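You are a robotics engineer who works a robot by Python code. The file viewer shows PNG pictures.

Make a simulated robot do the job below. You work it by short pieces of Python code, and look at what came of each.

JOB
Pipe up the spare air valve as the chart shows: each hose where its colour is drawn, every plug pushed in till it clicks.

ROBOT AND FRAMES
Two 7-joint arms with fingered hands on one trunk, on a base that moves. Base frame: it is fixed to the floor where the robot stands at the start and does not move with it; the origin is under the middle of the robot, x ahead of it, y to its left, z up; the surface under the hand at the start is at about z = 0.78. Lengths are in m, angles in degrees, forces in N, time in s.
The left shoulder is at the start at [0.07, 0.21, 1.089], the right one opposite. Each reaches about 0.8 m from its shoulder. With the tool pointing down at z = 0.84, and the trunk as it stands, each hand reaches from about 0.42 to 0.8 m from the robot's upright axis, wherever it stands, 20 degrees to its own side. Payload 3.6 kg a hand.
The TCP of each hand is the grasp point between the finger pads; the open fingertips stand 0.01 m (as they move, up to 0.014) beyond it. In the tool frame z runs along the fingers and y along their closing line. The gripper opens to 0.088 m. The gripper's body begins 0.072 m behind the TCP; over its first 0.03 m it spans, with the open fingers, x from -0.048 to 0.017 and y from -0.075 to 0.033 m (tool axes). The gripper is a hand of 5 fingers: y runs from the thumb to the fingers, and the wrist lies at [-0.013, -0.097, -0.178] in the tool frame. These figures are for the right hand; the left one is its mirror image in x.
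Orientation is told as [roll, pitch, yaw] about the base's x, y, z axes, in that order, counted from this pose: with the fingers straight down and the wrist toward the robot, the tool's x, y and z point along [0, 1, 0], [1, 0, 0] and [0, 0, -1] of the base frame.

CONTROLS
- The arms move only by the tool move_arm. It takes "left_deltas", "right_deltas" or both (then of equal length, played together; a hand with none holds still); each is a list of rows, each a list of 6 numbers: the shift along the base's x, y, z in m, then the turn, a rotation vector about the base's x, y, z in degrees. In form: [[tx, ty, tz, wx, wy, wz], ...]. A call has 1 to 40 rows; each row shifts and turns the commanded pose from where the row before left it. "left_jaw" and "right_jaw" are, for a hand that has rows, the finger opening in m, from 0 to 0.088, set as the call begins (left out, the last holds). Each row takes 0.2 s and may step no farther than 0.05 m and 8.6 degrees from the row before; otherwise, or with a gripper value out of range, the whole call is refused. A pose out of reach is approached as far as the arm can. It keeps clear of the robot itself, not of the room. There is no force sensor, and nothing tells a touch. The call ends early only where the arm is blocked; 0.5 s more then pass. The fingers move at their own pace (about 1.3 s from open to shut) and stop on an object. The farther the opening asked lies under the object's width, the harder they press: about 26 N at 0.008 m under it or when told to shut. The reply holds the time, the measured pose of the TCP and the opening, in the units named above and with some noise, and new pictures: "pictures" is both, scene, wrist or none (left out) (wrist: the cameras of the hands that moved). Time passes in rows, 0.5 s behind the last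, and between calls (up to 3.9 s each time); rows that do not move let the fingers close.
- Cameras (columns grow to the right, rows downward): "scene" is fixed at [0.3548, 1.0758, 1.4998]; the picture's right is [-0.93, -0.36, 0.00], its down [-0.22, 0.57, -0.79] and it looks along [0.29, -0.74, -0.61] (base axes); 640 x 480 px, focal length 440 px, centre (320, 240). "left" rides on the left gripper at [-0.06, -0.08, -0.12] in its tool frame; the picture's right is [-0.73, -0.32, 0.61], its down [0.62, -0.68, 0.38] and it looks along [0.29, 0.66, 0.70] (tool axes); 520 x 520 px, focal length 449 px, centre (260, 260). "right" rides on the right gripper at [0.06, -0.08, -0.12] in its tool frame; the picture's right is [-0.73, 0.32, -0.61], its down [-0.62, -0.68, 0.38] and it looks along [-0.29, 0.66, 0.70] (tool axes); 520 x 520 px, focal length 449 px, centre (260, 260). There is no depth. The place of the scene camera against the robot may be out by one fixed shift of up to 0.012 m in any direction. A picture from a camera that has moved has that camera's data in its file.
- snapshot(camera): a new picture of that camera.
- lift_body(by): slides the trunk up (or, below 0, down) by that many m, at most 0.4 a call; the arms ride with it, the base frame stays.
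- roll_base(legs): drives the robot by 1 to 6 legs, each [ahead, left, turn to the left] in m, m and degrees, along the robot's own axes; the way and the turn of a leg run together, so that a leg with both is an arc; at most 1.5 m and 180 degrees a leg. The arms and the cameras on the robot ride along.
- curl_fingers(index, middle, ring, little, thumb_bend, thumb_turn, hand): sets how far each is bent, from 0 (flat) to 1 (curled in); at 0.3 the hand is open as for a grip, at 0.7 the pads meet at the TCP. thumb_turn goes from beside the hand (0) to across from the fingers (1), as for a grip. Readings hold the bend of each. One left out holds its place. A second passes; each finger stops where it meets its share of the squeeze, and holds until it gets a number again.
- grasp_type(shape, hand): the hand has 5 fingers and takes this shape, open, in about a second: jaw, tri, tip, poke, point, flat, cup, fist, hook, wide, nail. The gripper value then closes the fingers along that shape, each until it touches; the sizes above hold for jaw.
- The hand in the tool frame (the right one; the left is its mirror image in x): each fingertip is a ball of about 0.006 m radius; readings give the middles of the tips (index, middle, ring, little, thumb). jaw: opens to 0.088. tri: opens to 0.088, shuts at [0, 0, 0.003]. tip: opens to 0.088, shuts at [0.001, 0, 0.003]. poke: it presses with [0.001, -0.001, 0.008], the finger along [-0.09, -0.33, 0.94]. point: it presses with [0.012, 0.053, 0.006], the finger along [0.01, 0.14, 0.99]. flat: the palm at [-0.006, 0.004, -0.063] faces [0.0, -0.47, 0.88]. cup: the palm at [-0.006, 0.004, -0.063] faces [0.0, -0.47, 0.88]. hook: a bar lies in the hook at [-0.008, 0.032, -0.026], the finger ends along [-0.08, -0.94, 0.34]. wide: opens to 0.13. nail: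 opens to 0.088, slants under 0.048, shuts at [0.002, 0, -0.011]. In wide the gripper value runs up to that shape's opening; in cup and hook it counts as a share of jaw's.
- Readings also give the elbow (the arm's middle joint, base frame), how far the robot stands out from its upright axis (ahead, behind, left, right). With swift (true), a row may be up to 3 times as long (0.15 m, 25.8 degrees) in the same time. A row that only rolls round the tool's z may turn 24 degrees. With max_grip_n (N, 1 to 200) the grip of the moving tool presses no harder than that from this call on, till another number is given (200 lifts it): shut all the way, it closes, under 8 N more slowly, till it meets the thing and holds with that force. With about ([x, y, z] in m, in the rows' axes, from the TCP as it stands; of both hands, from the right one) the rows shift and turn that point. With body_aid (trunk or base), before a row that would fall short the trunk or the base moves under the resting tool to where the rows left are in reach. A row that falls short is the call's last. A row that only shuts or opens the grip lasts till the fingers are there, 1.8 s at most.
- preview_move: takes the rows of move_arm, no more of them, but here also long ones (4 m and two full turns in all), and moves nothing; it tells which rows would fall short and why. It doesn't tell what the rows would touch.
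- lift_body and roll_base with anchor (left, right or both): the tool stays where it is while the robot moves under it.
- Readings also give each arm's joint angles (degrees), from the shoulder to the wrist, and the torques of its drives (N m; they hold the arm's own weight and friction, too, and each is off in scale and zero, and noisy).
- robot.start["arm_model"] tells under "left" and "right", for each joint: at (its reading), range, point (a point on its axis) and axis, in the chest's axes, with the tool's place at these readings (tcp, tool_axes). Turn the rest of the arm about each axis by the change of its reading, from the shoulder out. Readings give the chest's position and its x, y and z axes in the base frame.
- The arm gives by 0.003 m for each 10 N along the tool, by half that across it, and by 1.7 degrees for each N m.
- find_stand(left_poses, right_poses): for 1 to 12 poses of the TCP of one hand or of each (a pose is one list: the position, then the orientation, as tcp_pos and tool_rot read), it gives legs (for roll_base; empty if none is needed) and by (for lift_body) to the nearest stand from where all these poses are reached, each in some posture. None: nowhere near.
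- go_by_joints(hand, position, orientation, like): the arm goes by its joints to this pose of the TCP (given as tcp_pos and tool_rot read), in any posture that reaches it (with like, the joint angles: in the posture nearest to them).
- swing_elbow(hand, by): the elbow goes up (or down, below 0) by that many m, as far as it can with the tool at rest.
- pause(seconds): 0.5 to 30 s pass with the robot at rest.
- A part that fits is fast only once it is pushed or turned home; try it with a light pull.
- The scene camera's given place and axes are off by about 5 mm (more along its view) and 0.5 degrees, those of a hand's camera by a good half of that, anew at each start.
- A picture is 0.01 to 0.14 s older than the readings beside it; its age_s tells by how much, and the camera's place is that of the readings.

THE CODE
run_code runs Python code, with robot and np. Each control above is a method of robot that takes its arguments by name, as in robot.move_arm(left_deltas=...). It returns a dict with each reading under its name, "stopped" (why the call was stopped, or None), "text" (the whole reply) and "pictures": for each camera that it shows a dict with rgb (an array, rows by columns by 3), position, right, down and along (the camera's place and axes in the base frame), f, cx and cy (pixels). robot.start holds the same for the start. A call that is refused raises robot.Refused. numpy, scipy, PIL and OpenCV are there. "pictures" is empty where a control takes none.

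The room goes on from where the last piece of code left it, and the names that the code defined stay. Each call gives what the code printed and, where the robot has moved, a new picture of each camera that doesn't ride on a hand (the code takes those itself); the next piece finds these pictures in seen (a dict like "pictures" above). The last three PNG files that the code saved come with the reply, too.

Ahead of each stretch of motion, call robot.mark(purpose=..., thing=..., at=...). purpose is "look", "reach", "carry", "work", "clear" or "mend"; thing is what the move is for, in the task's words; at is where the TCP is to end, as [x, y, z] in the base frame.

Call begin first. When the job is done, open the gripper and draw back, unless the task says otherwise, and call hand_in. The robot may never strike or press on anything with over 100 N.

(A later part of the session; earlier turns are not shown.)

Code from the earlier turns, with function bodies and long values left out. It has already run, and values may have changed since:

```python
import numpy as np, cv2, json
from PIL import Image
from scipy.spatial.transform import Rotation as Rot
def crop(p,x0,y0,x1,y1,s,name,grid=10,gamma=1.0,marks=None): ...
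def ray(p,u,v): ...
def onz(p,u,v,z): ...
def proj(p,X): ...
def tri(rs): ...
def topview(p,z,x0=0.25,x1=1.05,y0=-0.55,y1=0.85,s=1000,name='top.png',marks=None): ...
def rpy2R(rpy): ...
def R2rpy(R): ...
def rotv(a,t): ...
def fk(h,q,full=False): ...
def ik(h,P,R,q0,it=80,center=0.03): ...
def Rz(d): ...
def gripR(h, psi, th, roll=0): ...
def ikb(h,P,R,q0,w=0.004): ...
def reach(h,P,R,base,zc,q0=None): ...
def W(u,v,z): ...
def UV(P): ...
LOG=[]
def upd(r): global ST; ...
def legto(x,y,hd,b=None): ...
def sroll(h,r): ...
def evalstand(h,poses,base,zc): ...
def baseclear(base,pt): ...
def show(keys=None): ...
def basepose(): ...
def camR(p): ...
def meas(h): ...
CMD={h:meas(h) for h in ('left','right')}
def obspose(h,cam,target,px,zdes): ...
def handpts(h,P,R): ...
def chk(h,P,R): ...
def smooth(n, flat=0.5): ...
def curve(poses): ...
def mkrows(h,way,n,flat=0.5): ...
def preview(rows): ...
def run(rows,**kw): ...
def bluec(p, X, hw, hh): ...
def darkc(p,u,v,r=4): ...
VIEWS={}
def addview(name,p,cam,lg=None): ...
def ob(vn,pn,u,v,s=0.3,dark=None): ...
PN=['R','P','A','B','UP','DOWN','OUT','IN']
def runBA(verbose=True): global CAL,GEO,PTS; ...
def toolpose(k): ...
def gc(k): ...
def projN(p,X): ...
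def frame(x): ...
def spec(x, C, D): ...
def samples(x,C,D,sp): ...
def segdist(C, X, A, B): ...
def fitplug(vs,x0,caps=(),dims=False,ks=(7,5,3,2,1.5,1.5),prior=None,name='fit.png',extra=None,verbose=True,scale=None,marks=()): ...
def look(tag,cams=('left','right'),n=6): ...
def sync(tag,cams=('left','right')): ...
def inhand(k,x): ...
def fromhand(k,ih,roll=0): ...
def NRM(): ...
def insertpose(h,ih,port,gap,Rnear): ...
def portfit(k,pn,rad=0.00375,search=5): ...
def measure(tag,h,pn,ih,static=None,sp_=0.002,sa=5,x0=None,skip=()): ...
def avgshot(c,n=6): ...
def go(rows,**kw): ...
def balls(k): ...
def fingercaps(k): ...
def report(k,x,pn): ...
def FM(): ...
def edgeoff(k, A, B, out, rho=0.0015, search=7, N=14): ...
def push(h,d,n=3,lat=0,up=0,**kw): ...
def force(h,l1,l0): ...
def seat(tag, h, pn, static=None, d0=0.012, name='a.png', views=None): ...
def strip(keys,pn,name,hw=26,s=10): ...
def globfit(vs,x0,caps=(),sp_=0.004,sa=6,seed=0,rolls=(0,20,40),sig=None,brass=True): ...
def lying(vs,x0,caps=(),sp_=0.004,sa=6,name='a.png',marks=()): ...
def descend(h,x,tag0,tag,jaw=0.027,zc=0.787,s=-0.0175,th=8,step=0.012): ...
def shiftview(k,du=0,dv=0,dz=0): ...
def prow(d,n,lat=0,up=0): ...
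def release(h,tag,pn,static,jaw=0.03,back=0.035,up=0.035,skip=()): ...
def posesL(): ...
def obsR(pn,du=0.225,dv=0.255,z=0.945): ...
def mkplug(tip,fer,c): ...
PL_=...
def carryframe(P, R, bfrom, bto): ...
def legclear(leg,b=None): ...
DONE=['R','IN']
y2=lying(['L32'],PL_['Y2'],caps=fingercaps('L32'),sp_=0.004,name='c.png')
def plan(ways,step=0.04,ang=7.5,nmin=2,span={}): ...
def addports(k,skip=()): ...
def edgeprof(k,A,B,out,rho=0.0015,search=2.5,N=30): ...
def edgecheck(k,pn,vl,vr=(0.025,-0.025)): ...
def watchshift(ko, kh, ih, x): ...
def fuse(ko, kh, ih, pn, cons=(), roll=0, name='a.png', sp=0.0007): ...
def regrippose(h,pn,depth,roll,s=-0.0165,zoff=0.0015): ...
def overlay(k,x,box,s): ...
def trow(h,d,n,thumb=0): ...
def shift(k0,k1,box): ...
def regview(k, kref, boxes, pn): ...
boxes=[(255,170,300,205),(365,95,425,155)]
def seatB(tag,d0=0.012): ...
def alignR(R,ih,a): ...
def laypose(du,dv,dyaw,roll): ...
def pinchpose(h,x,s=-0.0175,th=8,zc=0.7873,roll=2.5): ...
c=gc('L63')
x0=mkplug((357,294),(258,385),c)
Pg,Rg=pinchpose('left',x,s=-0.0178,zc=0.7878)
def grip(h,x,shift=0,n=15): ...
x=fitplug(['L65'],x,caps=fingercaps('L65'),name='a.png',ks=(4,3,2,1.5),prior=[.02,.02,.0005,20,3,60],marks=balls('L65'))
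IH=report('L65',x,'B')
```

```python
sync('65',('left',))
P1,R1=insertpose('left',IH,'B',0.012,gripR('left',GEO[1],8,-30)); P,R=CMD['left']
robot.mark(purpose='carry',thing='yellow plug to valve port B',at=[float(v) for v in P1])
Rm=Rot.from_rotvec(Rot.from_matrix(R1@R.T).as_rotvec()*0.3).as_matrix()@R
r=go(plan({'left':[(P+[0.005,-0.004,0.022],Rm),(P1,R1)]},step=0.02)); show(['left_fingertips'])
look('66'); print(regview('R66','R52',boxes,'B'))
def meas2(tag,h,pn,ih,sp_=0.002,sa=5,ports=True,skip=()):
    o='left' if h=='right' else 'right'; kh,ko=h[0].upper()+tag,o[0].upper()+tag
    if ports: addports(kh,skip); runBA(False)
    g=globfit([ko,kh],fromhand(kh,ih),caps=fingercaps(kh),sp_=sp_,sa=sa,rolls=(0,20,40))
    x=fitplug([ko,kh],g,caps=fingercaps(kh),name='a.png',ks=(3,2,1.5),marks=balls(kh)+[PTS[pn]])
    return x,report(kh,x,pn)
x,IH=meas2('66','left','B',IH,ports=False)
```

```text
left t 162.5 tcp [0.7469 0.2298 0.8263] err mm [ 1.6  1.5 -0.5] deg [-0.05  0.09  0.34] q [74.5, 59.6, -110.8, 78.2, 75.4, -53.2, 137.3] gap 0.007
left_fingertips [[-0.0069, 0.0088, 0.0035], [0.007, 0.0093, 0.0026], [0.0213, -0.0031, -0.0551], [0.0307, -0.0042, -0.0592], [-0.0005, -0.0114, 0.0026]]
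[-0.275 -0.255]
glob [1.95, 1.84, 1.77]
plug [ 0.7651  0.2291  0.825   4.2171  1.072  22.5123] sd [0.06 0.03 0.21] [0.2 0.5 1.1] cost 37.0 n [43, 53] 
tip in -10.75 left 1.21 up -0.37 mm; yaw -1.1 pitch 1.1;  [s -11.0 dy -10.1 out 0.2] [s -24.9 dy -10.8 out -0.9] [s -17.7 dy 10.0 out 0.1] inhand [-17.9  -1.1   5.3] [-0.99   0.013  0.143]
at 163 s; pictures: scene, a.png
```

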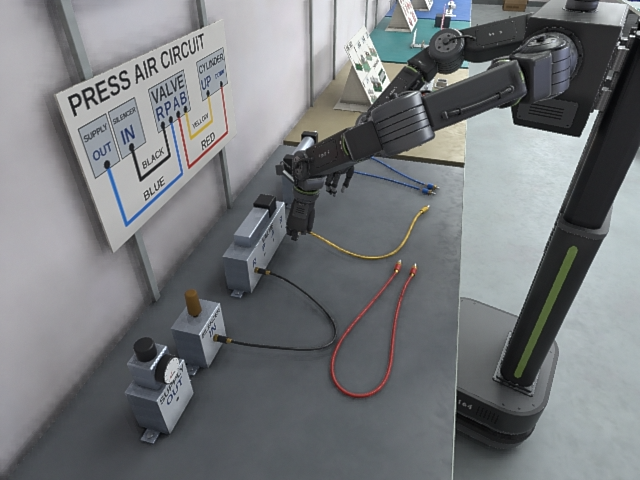

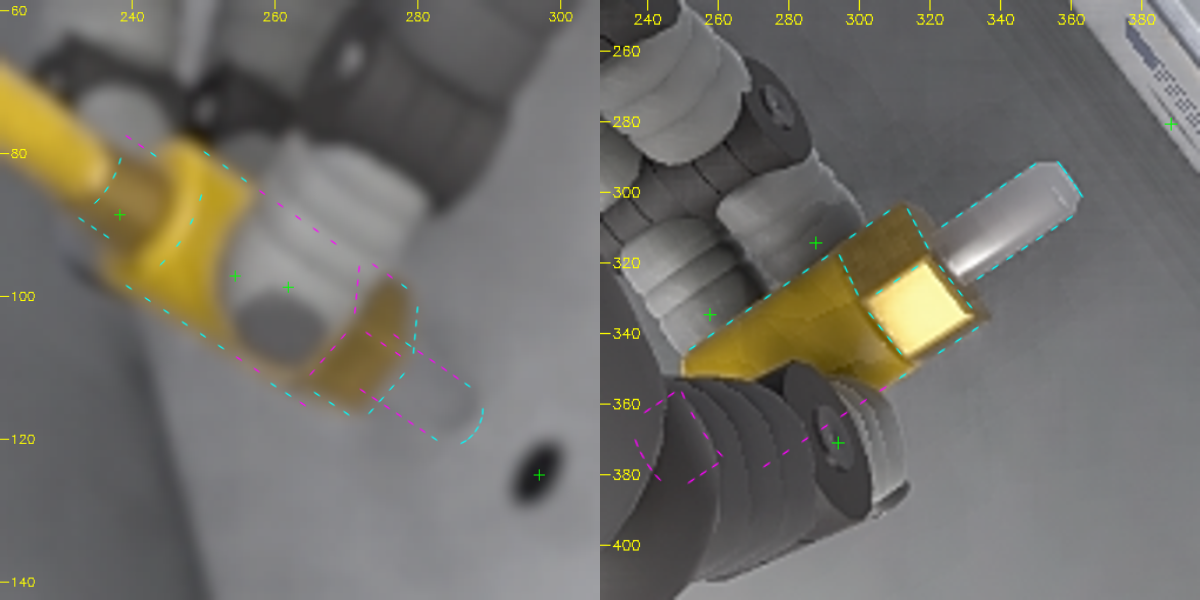

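```python
edgecheck('L66','B',-0.0345)
sync('66',('left',))
P1,R1=insertpose('left',IH,'B',0.002,CMD['left'][1])
robot.mark(purpose='work',thing='yellow plug into valve port B',at=[float(v) for v in P1+NRM()*0.016])
r=go(plan({'left':[(P1,R1)]},step=0.006))
look('67'); print(regview('R67','R52',boxes,'B'))
x,IH=meas2('67','left','B',IH,ports=False,sp_=0.001,sa=2); edgecheck('L67','B',-0.0345)
```

```text
L66 front ([(np.float64(-2.4), -7.4), (np.float64(-1.5), -12.8), (np.float64(-1.1), 16.2)], array([-1.  , -0.  , -0.08]))
L66 side None
L66 vert ([(np.float64(-0.9), -13.8)], array([-0.97, -0.24,  0.  ]))
left t 163.4 tcp [0.7556 0.228  0.8285] err mm [ 0.3 -1.2  1.2] deg [-0.2  -0.47 -0.07] q [74.3, 57.9, -110.0, 75.2, 77.5, -54.0, 136.0] gap 0.007
[ 0.04  -0.125]
glob [1.98, 1.88, 1.8]
plug [ 0.7742  0.2272  0.8262  4.8034  1.2625 21.5753] sd [0.05 0.03 0.14] [0.2 0.4 1.2] cost 32.3 n [48, 56] 
tip in -1.89 left -1.38 up 0.84 mm; yaw -0.5 pitch 1.3;  [s -10.9 dy -9.7 out 1.0] [s -25.7 dy -10.6 out -0.4] [s -18.4 dy 9.6 out 1.0] inhand [-17.6  -0.9   6. ] [-0.991 -0.001  0.135]
L67 front ([(np.float64(-1.7), -13.3), (np.float64(-1.3), 16.8), (np.float64(-1.0), -19.0)], array([-1.  , -0.  ,  0.03]))
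L67 side ([(np.float64(0.05), -7.5), (np.float64(0.2), 4.0), (np.float64(0.45), -10.8), (np.float64(0.7), -11.0)], array([ 0.  , -0.96,  0.28]))
L67 vert ([(np.float64(-2.0), 5.7), (np.float64(-1.05), -1.9), (np.float64(-0.85), -1.7), (np.float64(-0.15), -4.3), (np.float64(0.15), -5.7), (np.float64(0.35), -6.2)], array([-0.99,  0.1 ,  0.  ]))
at 163 s; pictures: scene, a.png
```

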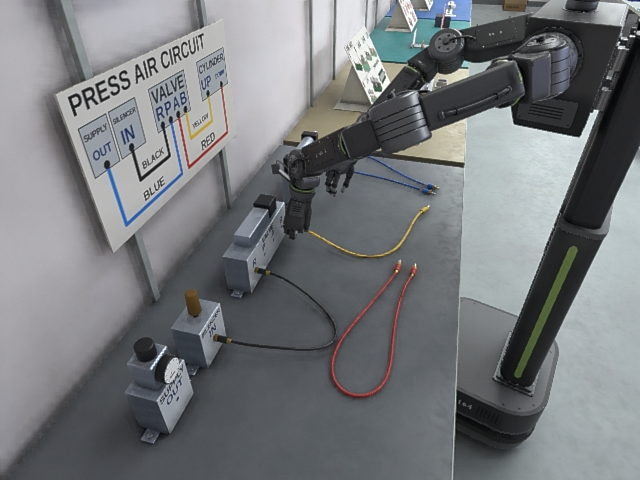

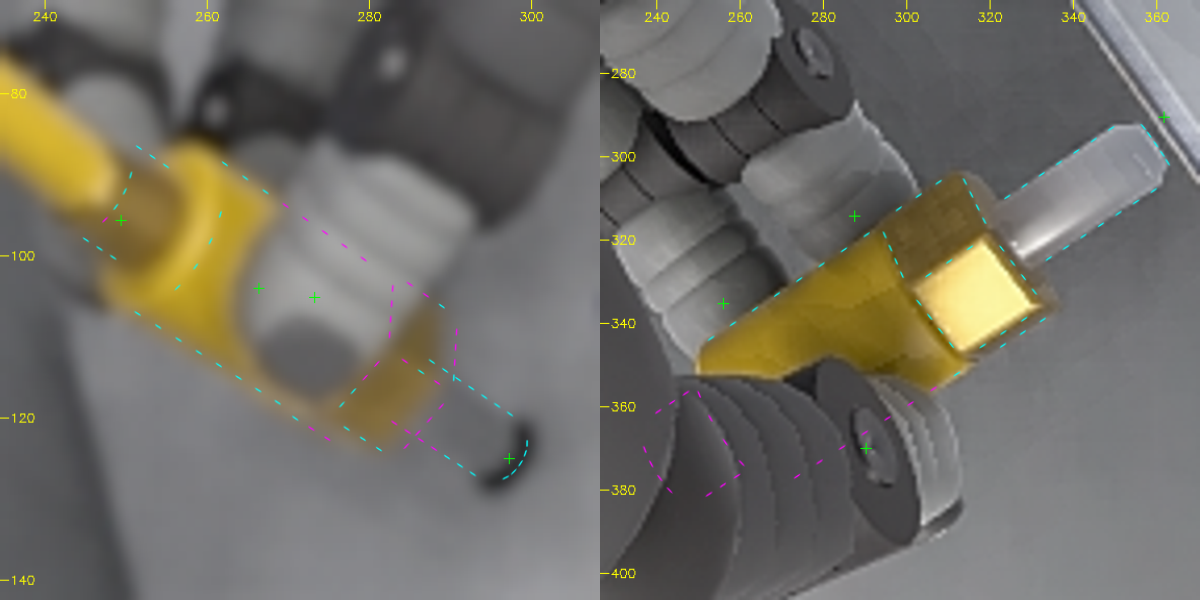

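```python
F0=LOG[-1]
rows=prow(0.0015,1,0.0009,-0.0007)+prow(0.008,3)
r=run({'left':rows}); show(['left_fingertips'])
x,ih=seatB('68',0.005)
```

```text
left t 164.7 tcp [0.7629 0.2297 0.8258] err mm [-1.8 -1.3 -0.8] deg [-0.2  -0.38 -0.02] q [73.8, 56.4, -109.4, 71.9, 79.0, -54.0, 133.8] gap 0.007
left_fingertips [[-0.0069, 0.0088, 0.0035], [0.0079, 0.0098, 0.003], [0.0207, -0.003, -0.0553], [0.0307, -0.0042, -0.0592], [0.0022, -0.0117, 0.0032]]
shift [0.14 0.58]
glob [0.78, 0.76, 0.74]
plug [ 0.7789  0.2289  0.8249  5.053   0.8375 18.6923] sd [0.38 0.38 0.25] [0.6 0.5 2.7] cost 20.2 n [48] 
tip in 3.05 left -0.06 up -0.55 mm; yaw -0.3 pitch 0.8;  [s -8.5 dy -11.3 out 0.7] [s -23.2 dy -12.4 out -0.8] [s -17.7 dy 9.2 out -0.3] inhand [-15.3  -2.4   5.4] [-0.99   0.005  0.138]
F [ 4.4 -0.7  0.3] tcp [-26.9   2.3   0.2]
at 165 s; pictures: scene, a.png
```

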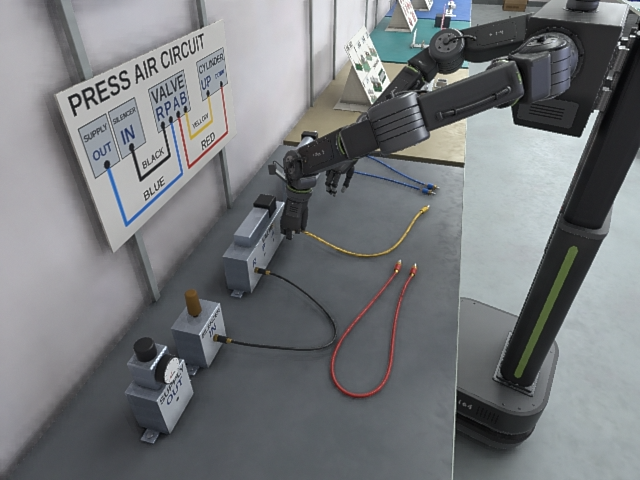

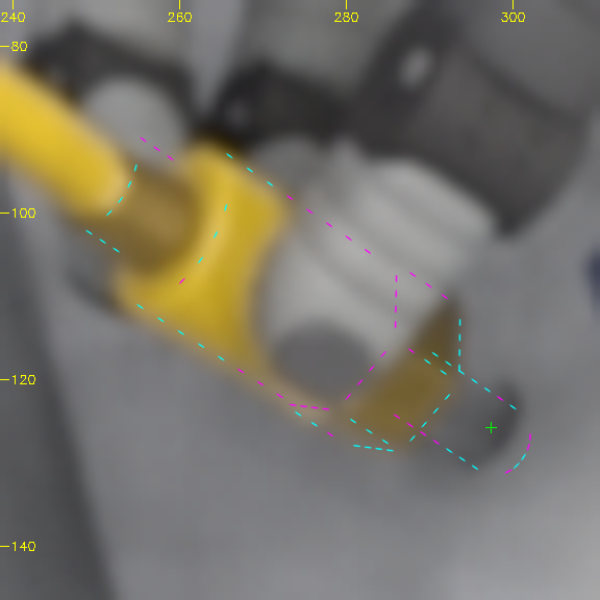

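```python
r=run({'left':trow('left',0.007,3,thumb=0.0015)}); show(['left_fingertips'])
x,ih=seatB('69',0.009)
```

```text
left t 165.7 tcp [0.7681 0.2299 0.8276] err mm [-3.7 -0.4  0.3] deg [-0.14  0.15  0.08] q [73.7, 55.2, -108.9, 69.8, 80.3, -54.8, 132.4] gap 0.0065
left_fingertips [[-0.0069, 0.0088, 0.0035], [0.0068, 0.0099, 0.0036], [0.0207, -0.003, -0.0553], [0.0307, -0.0042, -0.0592], [0.0009, -0.0114, 0.0029]]
shift [0.165 1.41 ]
glob [0.72, 0.71, 0.71]
plug [ 0.7838  0.2294  0.8253  3.9477  0.7561 19.093 ] sd [0.45 0.38 0.26] [0.9 0.6 4.1] cost 21.6 n [52] 
tip in 7.91 left -0.27 up -0.19 mm; yaw -1.4 pitch 0.8;  [s -9.4 dy -9.7 out 0.6] [s -22.9 dy -10.6 out -1.5] [s -16.9 dy 10.6 out 0.1] inhand [-15.9  -1.1   5.4] [-0.99  -0.017  0.143]
F [ 9.3 -2.7  2.9] tcp [-21.7   2.    2. ]
at 166 s; pictures: scene, a.png
```

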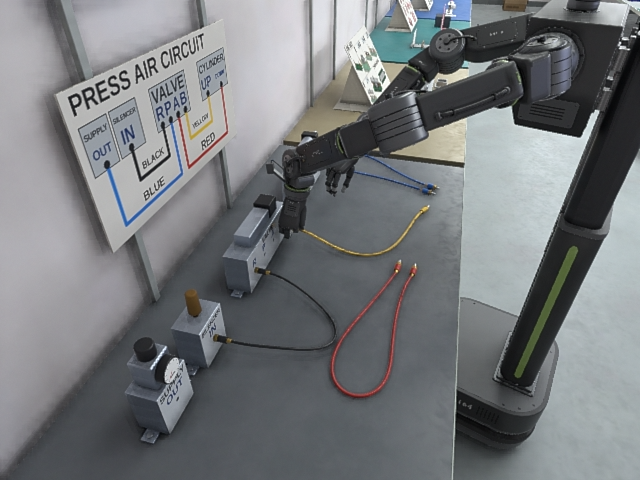

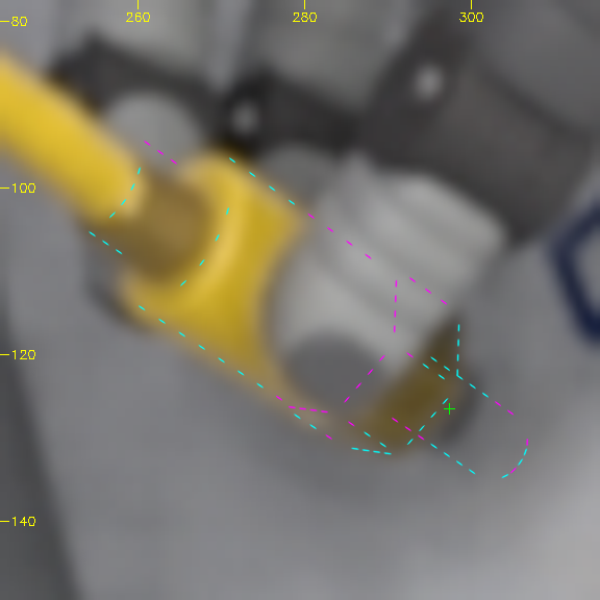

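```python
r=run({'left':[[0.]*6]+trow('left',0.012,4,thumb=0.001)},left_jaw=0.0,max_grip_n=22); show(['left_fingertips'])
x,ih=seatB('70',0.0135)
```

```text
left t 167.1 tcp [0.7786 0.231  0.828 ] err mm [-5.2  0.4  0.2] deg [0.05 0.25 0.43] q [73.2, 53.1, -107.9, 65.5, 82.0, -55.5, 129.8] gap 0.0061
left_fingertips [[-0.0071, 0.01, 0.0024], [0.0096, 0.0098, 0.0032], [0.0207, -0.003, -0.0553], [0.0307, -0.0042, -0.0592], [0.0057, -0.01, 0.002]]
shift [0.32 1.67]
glob [0.77, 0.75, 0.75]
plug [ 0.788   0.2298  0.8261  3.8091  0.0104 20.6363] sd [0.33 0.33 0.21] [0.7 0.4 3.4] cost 21.7 n [47] 
tip in 12.19 left -0.28 up 0.43 mm; yaw -1.5 pitch 0.0;  [s -2.2 dy -11.1 out 2.6] [s -18.5 dy -10.6 out -0.8] [s -14.5 dy 9.1 out 1.1] inhand [-8.6 -1.2  5.3] [-0.988 -0.018  0.156]
F [17.  -4.5  1. ] tcp [-11.1   2.1   2.4]
at 167 s; pictures: scene, a.png
```

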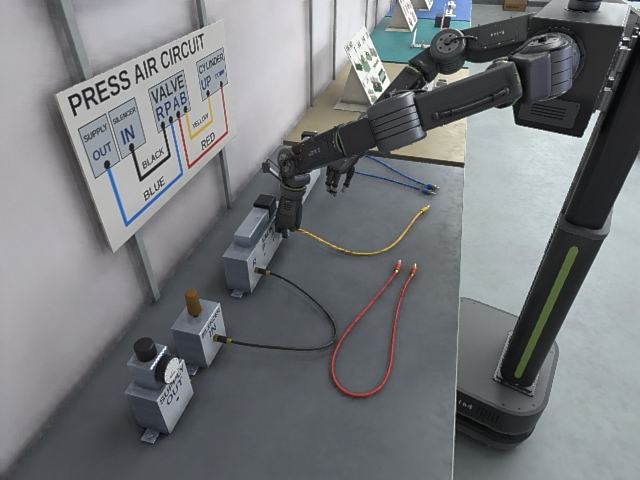

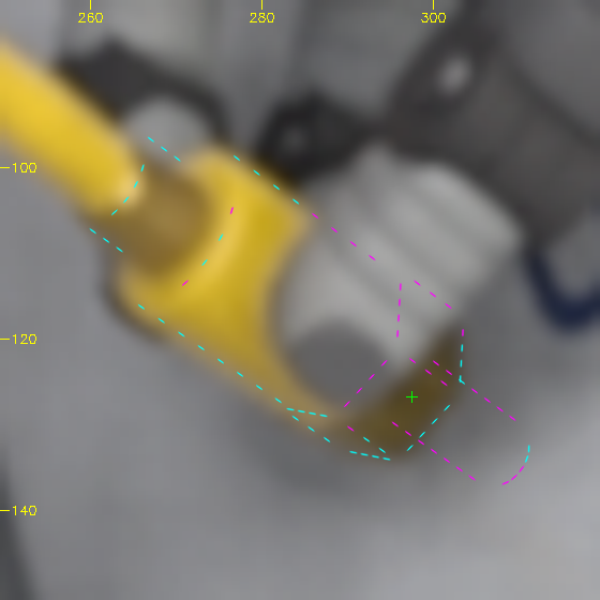

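```python
robot.mark(purpose='work',thing='yellow plug in valve port B: take it further back to press it home',at=[float(v) for v in CMD['left'][0]-NRM()*0.0175])
r=run({'left':prow(-0.008,2,0.0003,-0.0009)})
r=run({'left':[[0.]*6]+prow(-0.0095,2)},left_jaw=0.018)
r=run({'left':[[0.]*6]},left_jaw=0.0,max_grip_n=26); show(['left_fingertips'])
F0=LOG[-1]; x,ih=seatB('71',0.012)
```

```text
left t 168.1 tcp [0.7763 0.2302 0.8277] err mm [0.5 0.1 0.8] deg [-0.02 -0.19  0.08] q [73.3, 54.4, -108.0, 67.9, 80.6, -54.9, 131.3] gap 0.0062
left t 170.4 tcp [0.7669 0.2273 0.8278] err mm [ 0.6 -2.   0.9] deg [-0.02 -0.11 -0.07] q [73.4, 55.9, -108.3, 71.4, 79.0, -54.9, 133.3] gap 0.0178
left t 171.8 tcp [0.7667 0.2285 0.8277] err mm [ 0.4 -0.8  0.8] deg [ 0.07 -0.01 -0.12] q [73.5, 56.0, -108.3, 71.4, 79.0, -55.0, 133.4] gap 0.0044
left_fingertips [[-0.0091, 0.0115, 0.0035], [0.0086, 0.0086, 0.0032], [0.021, -0.0053, -0.052], [0.0304, -0.0068, -0.0576], [-0.0011, -0.0093, 0.0018]]
shift [0.135 0.395]
glob [0.87, 0.85, 0.84]
plug [ 0.7887  0.2297  0.8254  5.2885 -1.4499 18.2468] sd [0.34 0.35 0.27] [0.6 0.5 3.9] cost 23.1 n [62] 
tip in 12.81 left -0.08 up -0.57 mm; yaw -0.0 pitch -1.4;  [s -12.3 dy -11.5 out -0.0] [s -29.8 dy -9.1 out -2.6] [s -21.0 dy 9.1 out 0.2] inhand [-21.5   0.4   5.5] [-0.986  0.028  0.165]
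F [0. 0. 0.] tcp [-23.2   0.8   2.1]
at 172 s; pictures: scene, a.png
```

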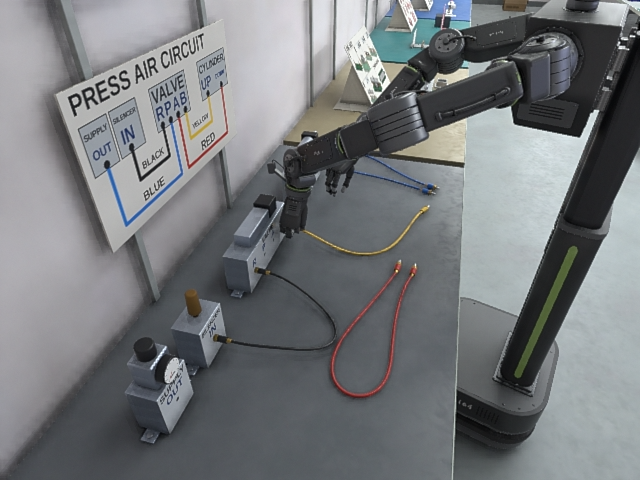

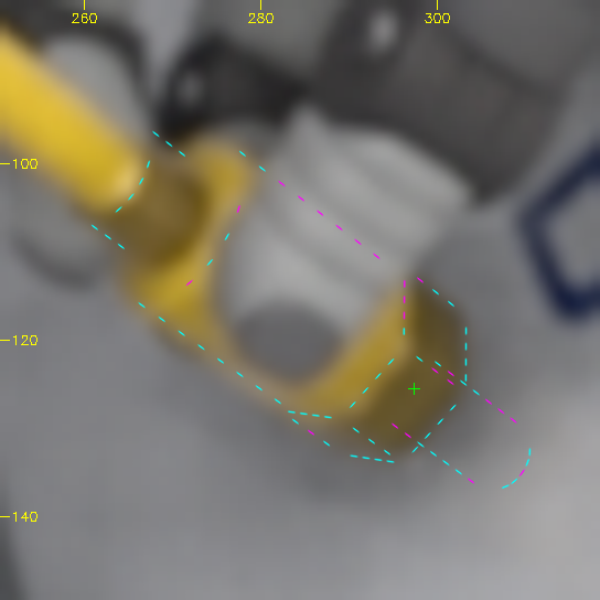

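```python
robot.mark(purpose='work',thing='yellow plug in valve port B: press till it clicks',at=[float(v) for v in CMD['left'][0]+NRM()*0.0155])
r=run({'left':trow('left',0.0155,5,thumb=0.0025)}); show(['left_fingertips'])
x,ih=seatB('72',0.0135)
```

```text
left t 173.2 tcp [0.7681 0.2287 0.8282] err mm [-13.8   0.2   0. ] deg [ 0.    0.85 -0.12] q [72.6, 53.5, -107.4, 66.6, 81.3, -56.0, 130.1] gap 0.0044
left_fingertips [[-0.0062, 0.0111, 0.0035], [0.0091, 0.008, 0.0026], [0.0217, -0.0051, -0.0535], [0.0304, -0.0045, -0.0585], [0.002, -0.0091, 0.0024]]
shift [0.52 4.85]
glob [0.86, 0.83, 0.81]
plug [ 0.7898  0.2299  0.8257  6.5019 -1.644  14.2965] sd [0.33 0.32 0.2 ] [0.6 0.5 3.4] cost 23.8 n [53] 
tip in 13.93 left 0.32 up -0.34 mm; yaw 1.2 pitch -1.6;  [s -14.1 dy -11.8 out 0.0] [s -29.5 dy -9.3 out -1.3] [s -23.2 dy 8.0 out -0.2] inhand [-20.6  -0.2   5.6] [-0.989  0.04   0.146]
F [30.5 -1.1 -0.4] tcp [-21.8   0.8   2.6]
at 173 s; pictures: scene, a.png
```

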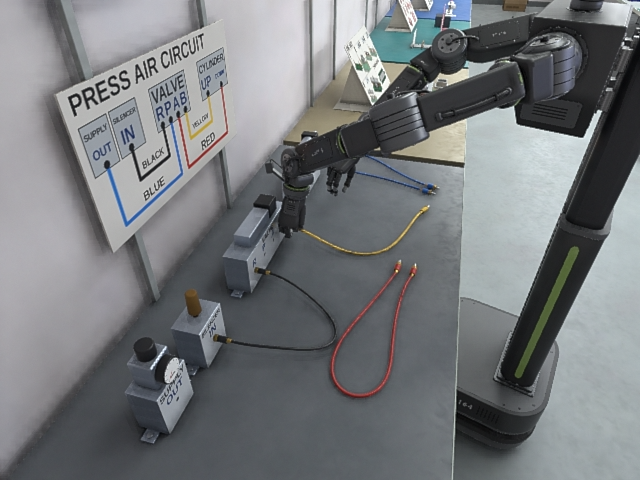

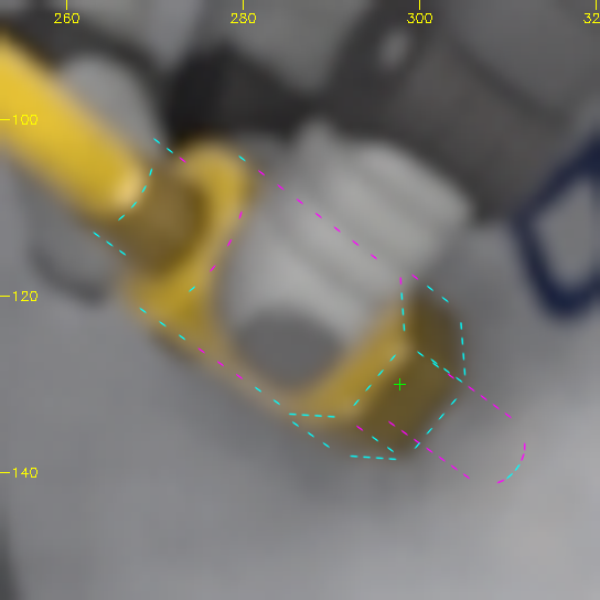

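```python
robot.mark(purpose='work',thing='yellow plug in valve port B: light pull check',at=[float(v) for v in CMD['left'][0]-NRM()*0.023])
r=run({'left':trow('left',-0.023,6,thumb=-0.0025)}); show(['left_fingertips'])
x,ih=seatB('73',0.013)
```

```text
left t 174.7 tcp [0.7654 0.2266 0.8282] err mm [ 6.5 -2.   1.3] deg [-0.11 -0.29 -0.17] q [74.8, 56.7, -110.2, 73.4, 78.5, -54.2, 135.0] gap 0.0039
left_fingertips [[-0.0065, 0.011, 0.0042], [0.0071, 0.0071, 0.0034], [0.0217, -0.0051, -0.0535], [0.0304, -0.0045, -0.0585], [-0.0017, -0.0089, 0.0021]]
shift [-0.73  -2.365]
glob [0.86, 0.85, 0.83]
plug [ 0.7892  0.2298  0.8255  8.5073  0.3852 18.3679] sd [0.36 0.33 0.2 ] [0.8 0.5 3. ] cost 23.9 n [55] 
tip in 13.31 left 0.71 up -0.01 mm; yaw 3.2 pitch 0.4;  [s -16.8 dy -10.5 out -0.4] [s -30.6 dy -7.4 out -1.2] [s -23.0 dy 9.0 out 1.0] inhand [-23.8   1.6   5.7] [-0.992  0.064  0.113]
F [-13.6  -0.1  -2. ] tcp [-24.7  -1.    2.6]
at 175 s; pictures: scene, a.png
```

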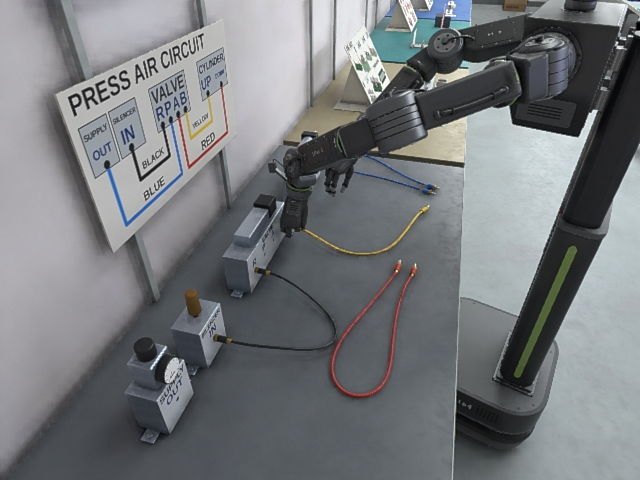

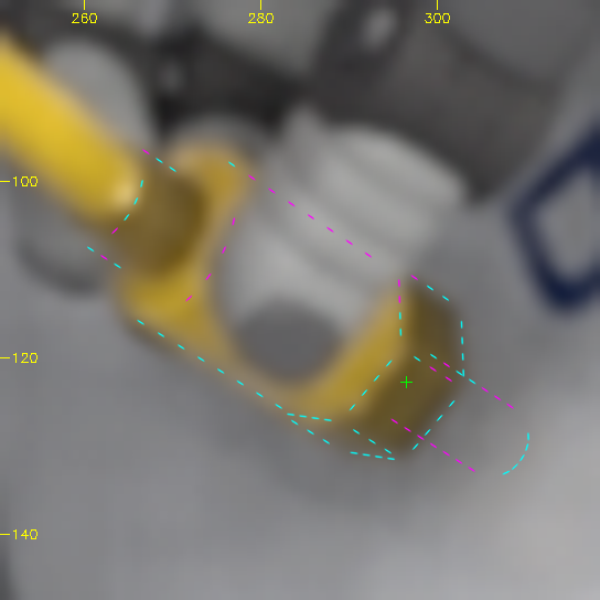

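```python
def regstrip(keys,kref,boxes,box,name,s=8,ncol=3):
    t=[]
    for k in keys:
        d=np.mean([shift(kref,k,b) for b in boxes],0) if k!=kref else np.zeros(2)
        a=cv2.warpAffine(VIEWS[k]['p']['rgb'],np.float32([[1,0,-d[0]],[0,1,-d[1]]]),(520,520),flags=cv2.INTER_CUBIC)
        t.append(crop(a,*box,s,None,gamma=0.6))
    while len(t)%ncol: t.append(t[0]*0)
    Image.fromarray(np.vstack([np.hstack(t[i:i+ncol]) for i in range(0,len(t),ncol)])).save(name)
regstrip(['R71','R72','R73','R58','R59','R60'],'R52',boxes,(258,90,318,150),'b.png')
for k in ['R72','R73','R58','R59','R60','R54','R55','R70']:
    v=np.mean([shift('R71',k,b) for b in boxes],0)
    print(k,'valve',v.round(2),'nut',(shift('R71',k,(294,120,308,137))-v).round(2),'ferrule',(shift('R71',k,(255,97,272,113))-v).round(2),'letter',(shift('R71',k,(312,104,332,120))-v).round(2))
```

```text
R72 valve [0.39 4.46] nut [1.28 0.47] ferrule [2.13 1.2 ] letter [0.4  0.42]
R73 valve [-0.88 -2.76] nut [0.18 1.01] ferrule [0.92 1.59] letter [-0.16 -0.25]
R58 valve [0.41 1.3 ] nut [ 0.66 -0.  ] ferrule [0.26 0.92] letter [0.15 0.09]
R59 valve [0.22 2.43] nut [ 1.42 -0.34] ferrule [1.38 0.68] letter [0.25 0.24]
R60 valve [-0.55 -1.76] nut [-0.99  0.58] ferrule [ 0.46 -1.14] letter [-0.17 -0.42]
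R54 valve [0.67 1.43] nut [ 2.89 -0.12] ferrule [1.52 0.18] letter [0.25 0.07]
R55 valve [-0.29 -1.64] nut [0.36 0.81] ferrule [0.67 0.47] letter [-0.08 -0.14]
R70 valve [0.17 1.27] nut [ 0.51 -0.16] ferrule [-0.8  -0.91] letter [0.14 0.11]
at 175 s; pictures: b.png
```

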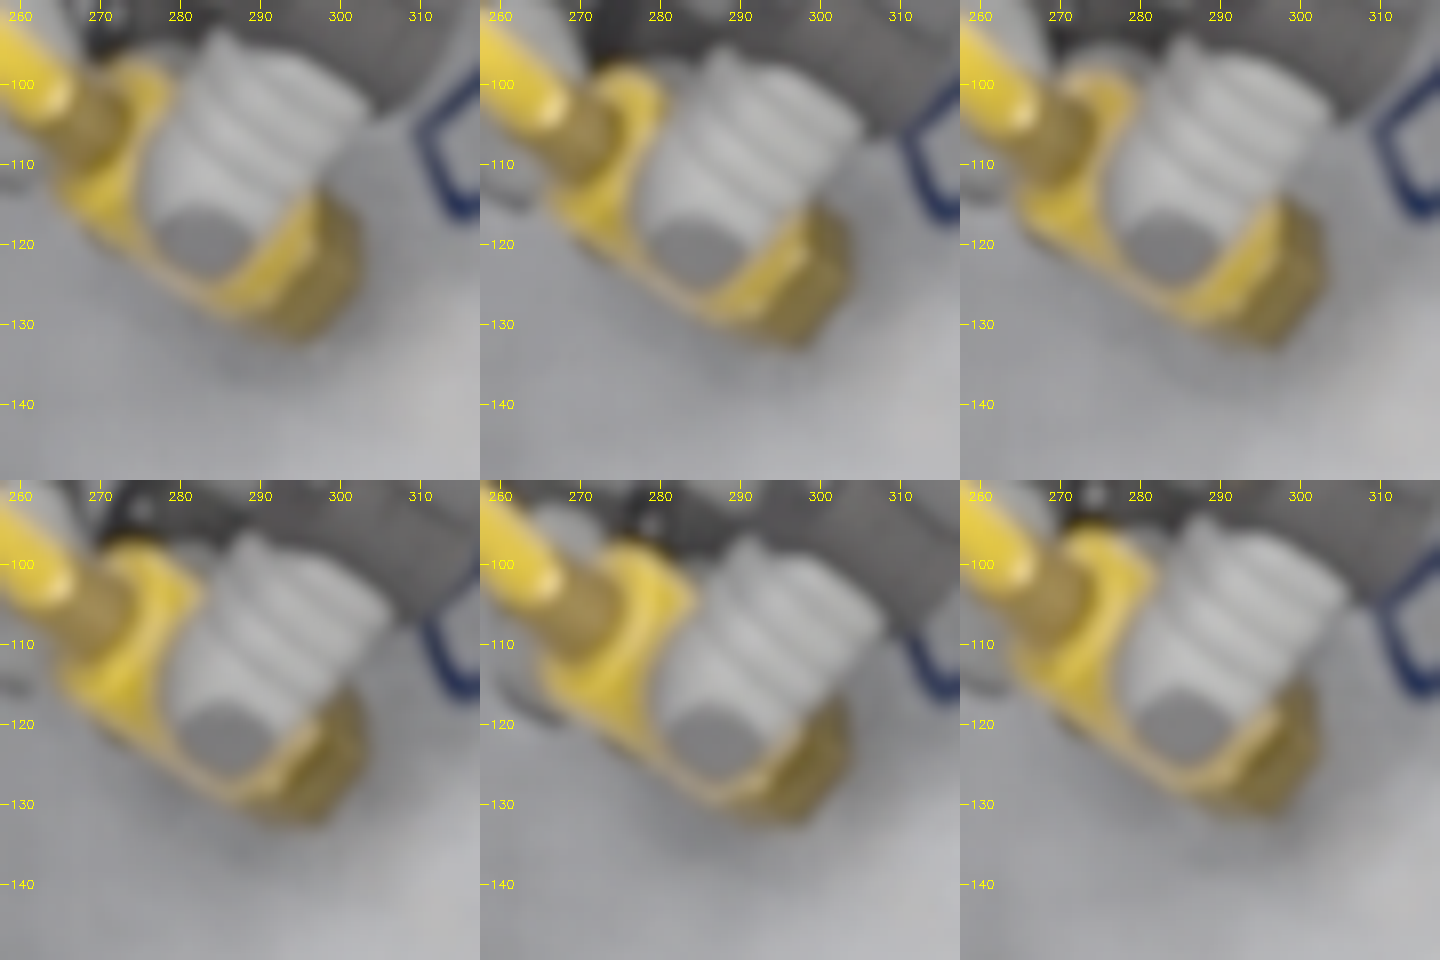

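```python
P,R=CMD['left']
robot.mark(purpose='clear',thing='yellow plug in valve port B',at=[float(v) for v in P-R[:,2]*0.035-0.028*NRM()])
release('left','74','B','R52',back=0.028,skip=DONE)
Image.fromarray(np.hstack([crop(VIEWS[k]['p'],*(projN(gc(k),PTS['B']-0.01*NRM())[0].round().astype(int)[[0,1,0,1]]+[-45,-45,45,45]),7,None,gamma=0.7) for k in('L51','L74')])).save('b.png')
```

```text
left t 177.1 tcp [0.7263 0.2401 0.8572] err mm [ 1.9 -2.7  0.3] deg [-0.02 -0.19 -0.12] q [77.9, 66.0, -110.1, 86.6, 74.2, -57.8, 138.8] gap 0.0312
L74 P [277.5   53.54] off [ 0.28 -1.16] res 0.112 con 0.73
L74 A [358.51 160.25] off [ 0.41 -0.81] res 0.112 con 0.69
R74 A [279.19  73.25] off [-0.25 -0.47] res 0.049 con 0.75
glob [2.01, 1.94, 1.93]
plug [ 0.7886  0.23    0.8254  4.9733 -0.0621 15.4644] sd [0.06 0.06 0.14] [0.2 0.4 1.1] cost 53.2 n [62, 70] 
tip in 12.71 left 0.05 up -0.20 mm; yaw -0.3 pitch -0.1;  [s -54.0 dy -19.4 out 32.9] [s -67.4 dy -19.6 out 30.1] [s -61.4 dy 24.0 out 32.7] inhand [-55.5   2.6  43.7] [-0.989  0.012  0.149]
at 177 s; pictures: scene, a.png, b.png
```

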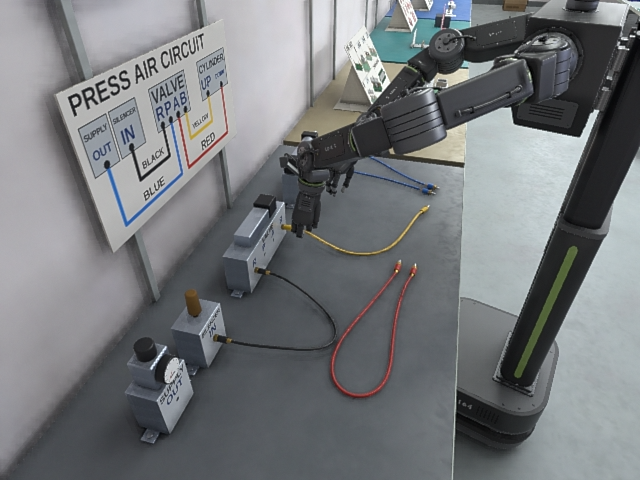

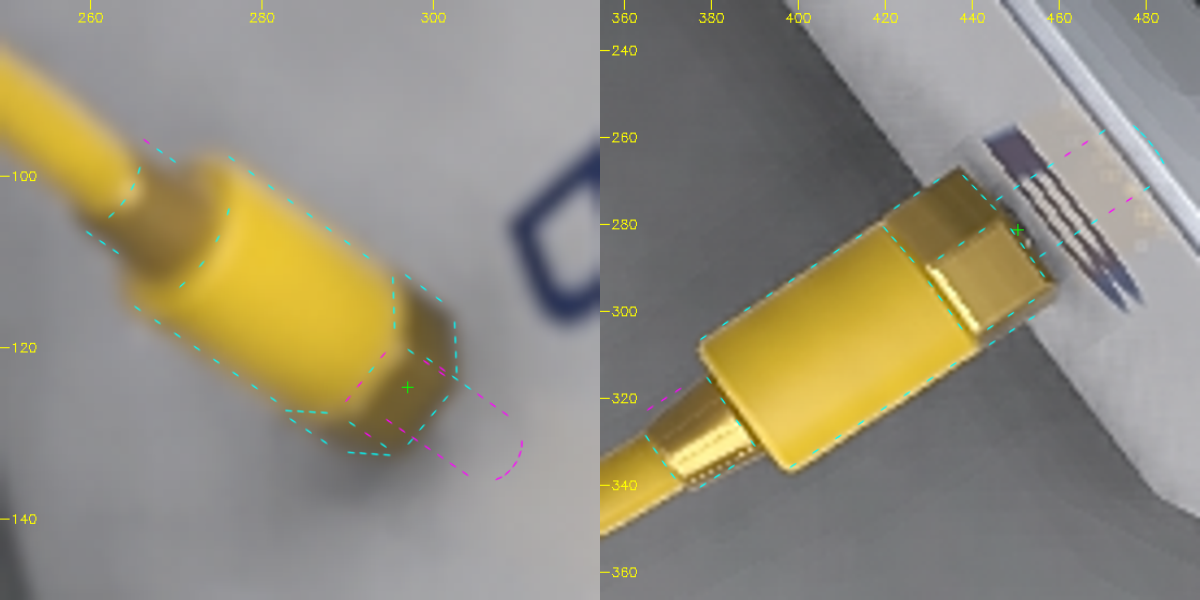

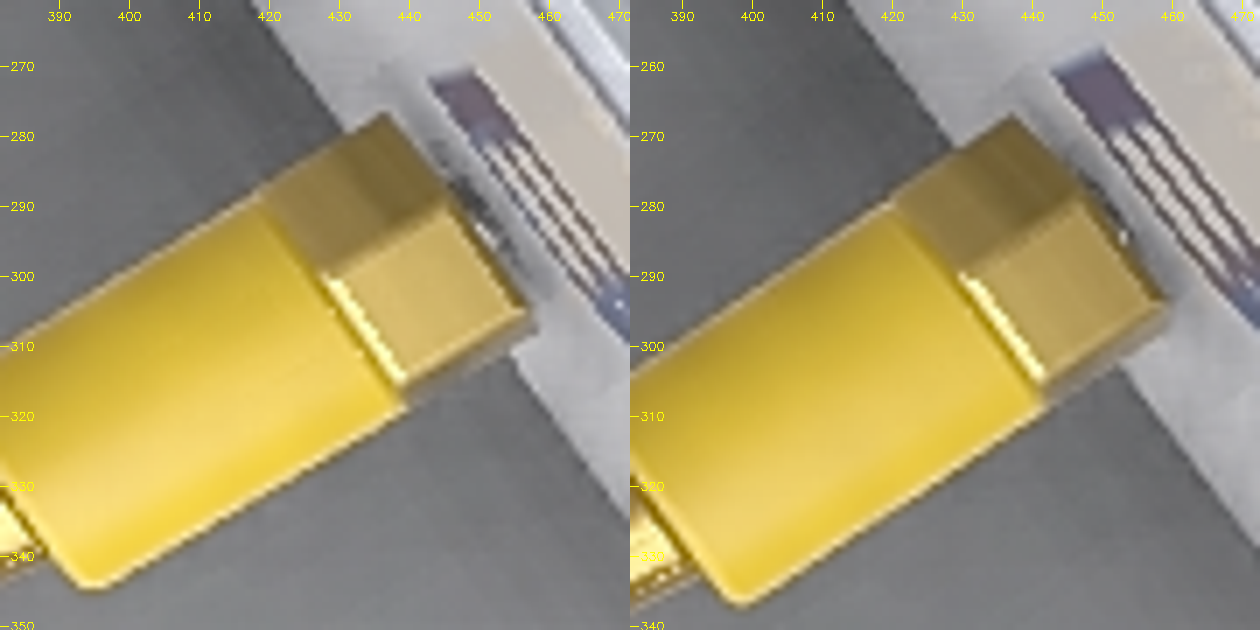

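```python
t=[]
for k in VIEWS:
    if VIEWS[k]['cam']=='scene': continue
    c=gc(k)
    for pn in('R','IN','B'):
        u=projN(c,PTS[pn]-0.004*NRM())[0]; d=c['position']-PTS[pn]
        if (u>15).all() and (u<505).all() and d@c['along']<0:
            f=FM().T@d
            if np.degrees(np.arcsin(-f[0]/np.linalg.norm(f)))<22 and f[0]<0: print(k,pn,u.round(0),(f*1e3).round(0))
def tile(k,pn,hw=30,s=8):
    u=projN(gc(k),PTS[pn]-0.004*NRM())[0].round().astype(int); a=crop(VIEWS[k]['p'],u[0]-hw,u[1]-hw,u[0]+hw,u[1]+hw,s,None,gamma=0.6,marks=projN(gc(k),PTS[pn]))
    cv2.putText(a,k+' '+pn,(200,460),0,1,(255,0,0),2); return a
```

```text
R8 R [119. 309.] [-40.  -0. 154.]
R9 R [162. 322.] [-43.  -1. 157.]
R10 R [162. 322.] [-43.  -1. 157.]
R11 R [162. 323.] [-43.  -2. 156.]
R15 R [121. 262.] [-12.   5. 148.]
R23 R [ 84. 315.] [-14. -16. 180.]
R26 IN [115. 270.] [-13. -35. 144.]
R31 IN [ 83. 305.] [-24. -60. 173.]
L35 B [422. 260.] [-22.  -1. 156.]
L51 B [441. 297.] [-18.  15. 183.]
L66 B [378. 287.] [ -6.  -1. 155.]
L74 B [441. 287.] [-23.  12. 184.]
at 177 s; pictures: none, as the robot has not moved
```

```python
Image.fromarray(np.vstack([np.hstack([tile('R23','R',30,10),tile('R31','IN',30,10)]),np.hstack([tile('L51','B',30,10),tile('L74','B',30,10)])])).save('b.png')
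for k,o,pn in(('R23','L23','R'),('R31','L31','IN'),('L51','R51','B'),('L74','R74','B')):
    g=globfit([o,k],np.r_[PTS[pn],GEO[1],0,0],caps=fingercaps(k),sp_=0.001,sa=3)
    xs=fitplug([o,k],g,caps=fingercaps(k),name=None,ks=(2.5,2,1.5)); report(k,xs,pn)
print({pn:(FM().T@(PTS[pn]-PTS['B'])*1e3).round(1) for pn in PN})
```

```text
glob [1.97, 1.9, 1.88]
plug [0.7731 0.4095 0.8255 3.9319 0.4079 3.0695] sd [0.04 0.11 0.11] [0.3 0.4 1.5] cost 42.0 n [72, 64] 
tip in 13.91 left -0.07 up -0.02 mm; yaw -1.4 pitch 0.4;  [s -50.5 dy -25.6 out 37.9] [s -67.4 dy -24.8 out 36.5] [s -56.3 dy 18.2 out 38.6] inhand [52.2 -5.2 48.6] [ 0.989 -0.028  0.142]
glob [1.93, 1.92, 1.9]
plug [ 0.7542  0.6188  0.8255  6.6581 -0.491  27.1227] sd [0.05 0.12 0.15] [0.3 0.4 1.8] cost 51.8 n [55, 75] 
tip in 14.48 left 0.79 up -0.26 mm; yaw 1.3 pitch -0.5;  [s -58.1 dy -19.8 out 35.8] [s -72.0 dy -18.8 out 32.4] [s -64.3 dy 22.5 out 35.3] inhand [55.  -1.3 51.3] [ 0.975 -0.03   0.219]
glob [1.96, 1.9, 1.88]
plug [ 0.7889  0.2305  0.825   4.6105  1.1239 20.9731] sd [0.06 0.06 0.19] [0.2 0.5 1.5] cost 47.2 n [57, 61] 
tip in 13.13 left 0.47 up -0.32 mm; yaw -0.7 pitch 1.1;  [s -49.9 dy -19.5 out 32.7] [s -65.7 dy -20.0 out 32.4] [s -58.0 dy 23.8 out 33.7] inhand [-53.5  -0.2  43.8] [-0.991 -0.026  0.129]
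glob [2.01, 1.94, 1.93]
plug [ 0.7886  0.23    0.8254  4.9733 -0.0621 15.4644] sd [0.06 0.06 0.14] [0.2 0.4 1.1] cost 53.2 n [62, 70] 
tip in 12.71 left 0.05 up -0.20 mm; yaw -0.3 pitch -0.1;  [s -54.0 dy -19.4 out 32.9] [s -67.4 dy -19.6 out 30.1] [s -61.4 dy 24.0 out 32.7] inhand [-55.5   2.6  43.7] [-0.989  0.012  0.149]
{'R': array([  0., 180.,   0.]), 'P': array([ -0., 120.,   0.]), 'A': array([-0. , 59.8,  0. ]), 'B': array([0., 0., 0.]), 'UP': array([   0. , -210.6,    0. ]), 'DOWN': array([  -0. , -350.8,    0. ]), 'OUT': array([ -0. , 530.1,   0. ]), 'IN': array([  0., 390.,   0.])}
at 177 s; pictures: b.png
```

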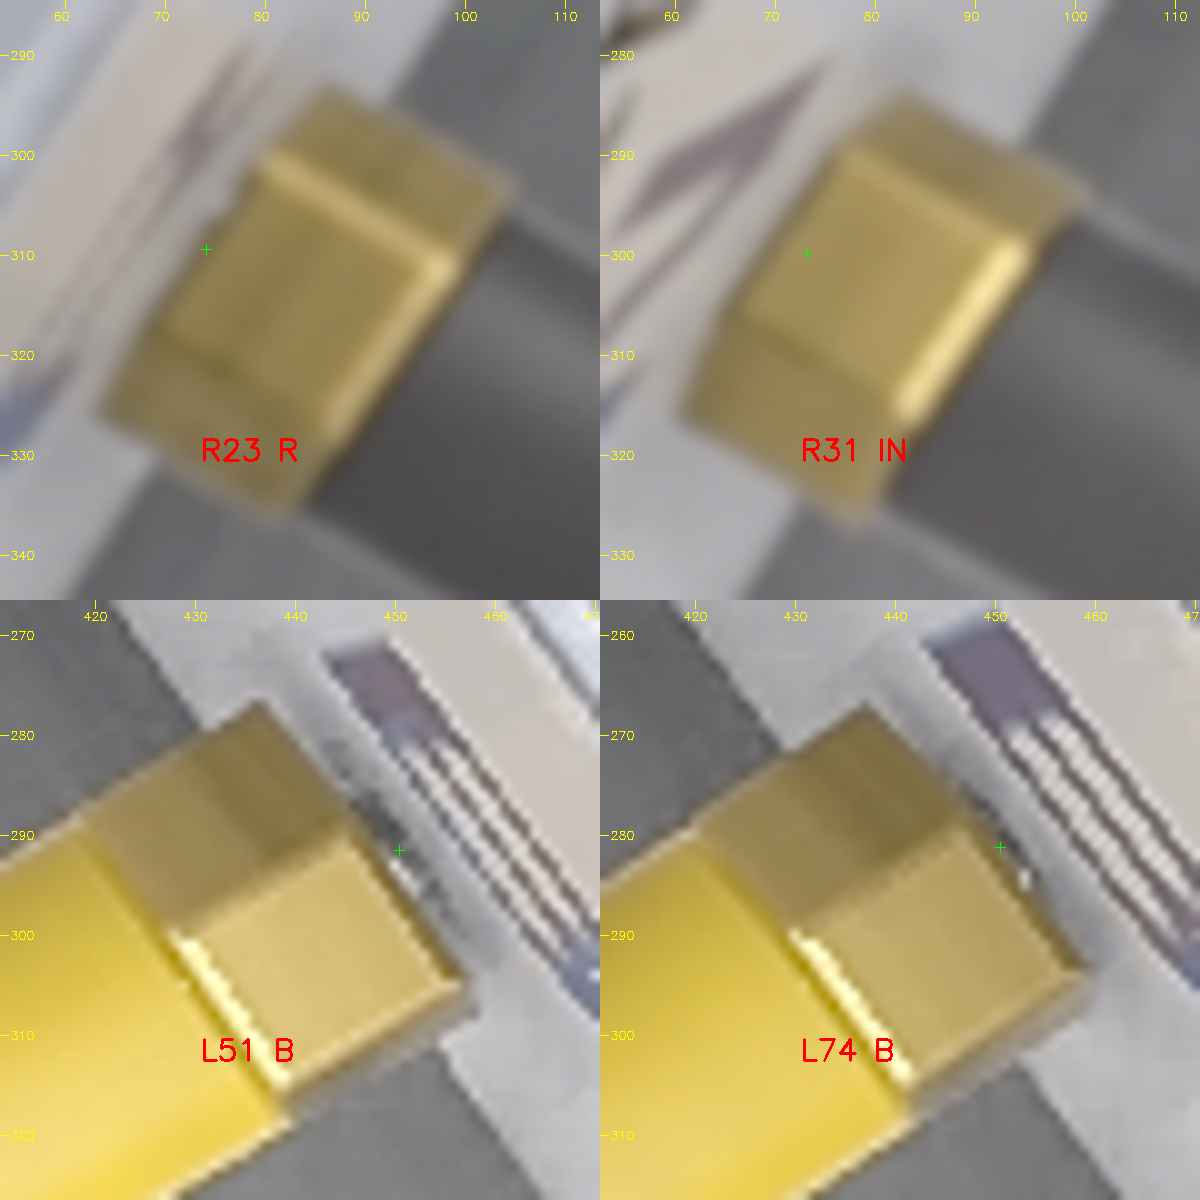

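```python
sync('74',('left',))
Pg,Rg=regrippose('left','B',0.0128,-30,s=-0.0175,zoff=0.002); print((FM().T@(Pg-PTS['B'])*1e3).round(1))
robot.mark(purpose='mend',thing='yellow plug in valve port B: grip it to check the catch',at=[float(v) for v in Pg])
r=go(plan({'left':[(Pg-Rg[:,2]*0.016-0.006*NRM(),Rg),(Pg,Rg)]},step=0.018),left_jaw=0.022)
r=run({'left':[[0.]*6]},left_jaw=0.0,max_grip_n=26); show(['left_fingertips'])
F0=LOG[-1]; x,ih=seatB('75',0.0128)
```

```text
[-19.    1.9   1.2]
left t 178.4 tcp [0.7691 0.2315 0.8267] err mm [-1.7  1.5 -0.1] deg [-0.12  0.25  0.14] q [73.2, 55.0, -107.8, 69.1, 80.5, -56.0, 131.9] gap 0.0231
left t 179.7 tcp [0.772  0.2298 0.8272] err mm [ 1.2 -0.2  0.4] deg [-0.11  0.08 -0.06] q [73.3, 55.0, -107.8, 69.1, 80.3, -55.9, 132.1] gap 0.0108
left_fingertips [[-0.0024, 0.0094, 0.0034], [0.0079, 0.0089, 0.0029], [0.0203, -0.0064, -0.049], [0.0297, -0.0068, -0.0535], [0.0003, -0.011, 0.0024]]
shift [-0.155 -0.41 ]
glob [0.78, 0.77, 0.76]
plug [ 0.7886  0.2299  0.8257  5.9893 -1.1637 16.4286] sd [0.36 0.34 0.21] [0.7 0.5 3.4] cost 18.0 n [45] 
tip in 12.72 left 0.23 up -0.18 mm; yaw 0.7 pitch -1.2;  [s -14.2 dy -10.2 out -0.7] [s -24.5 dy -9.9 out -1.7] [s -17.5 dy 10.1 out -0.1] inhand [-16.8  -0.5   4.9] [-0.988  0.021  0.15 ]
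F [0. 0. 0.] tcp [-17.8   1.5   1.6]
at 180 s; pictures: scene, a.png
```

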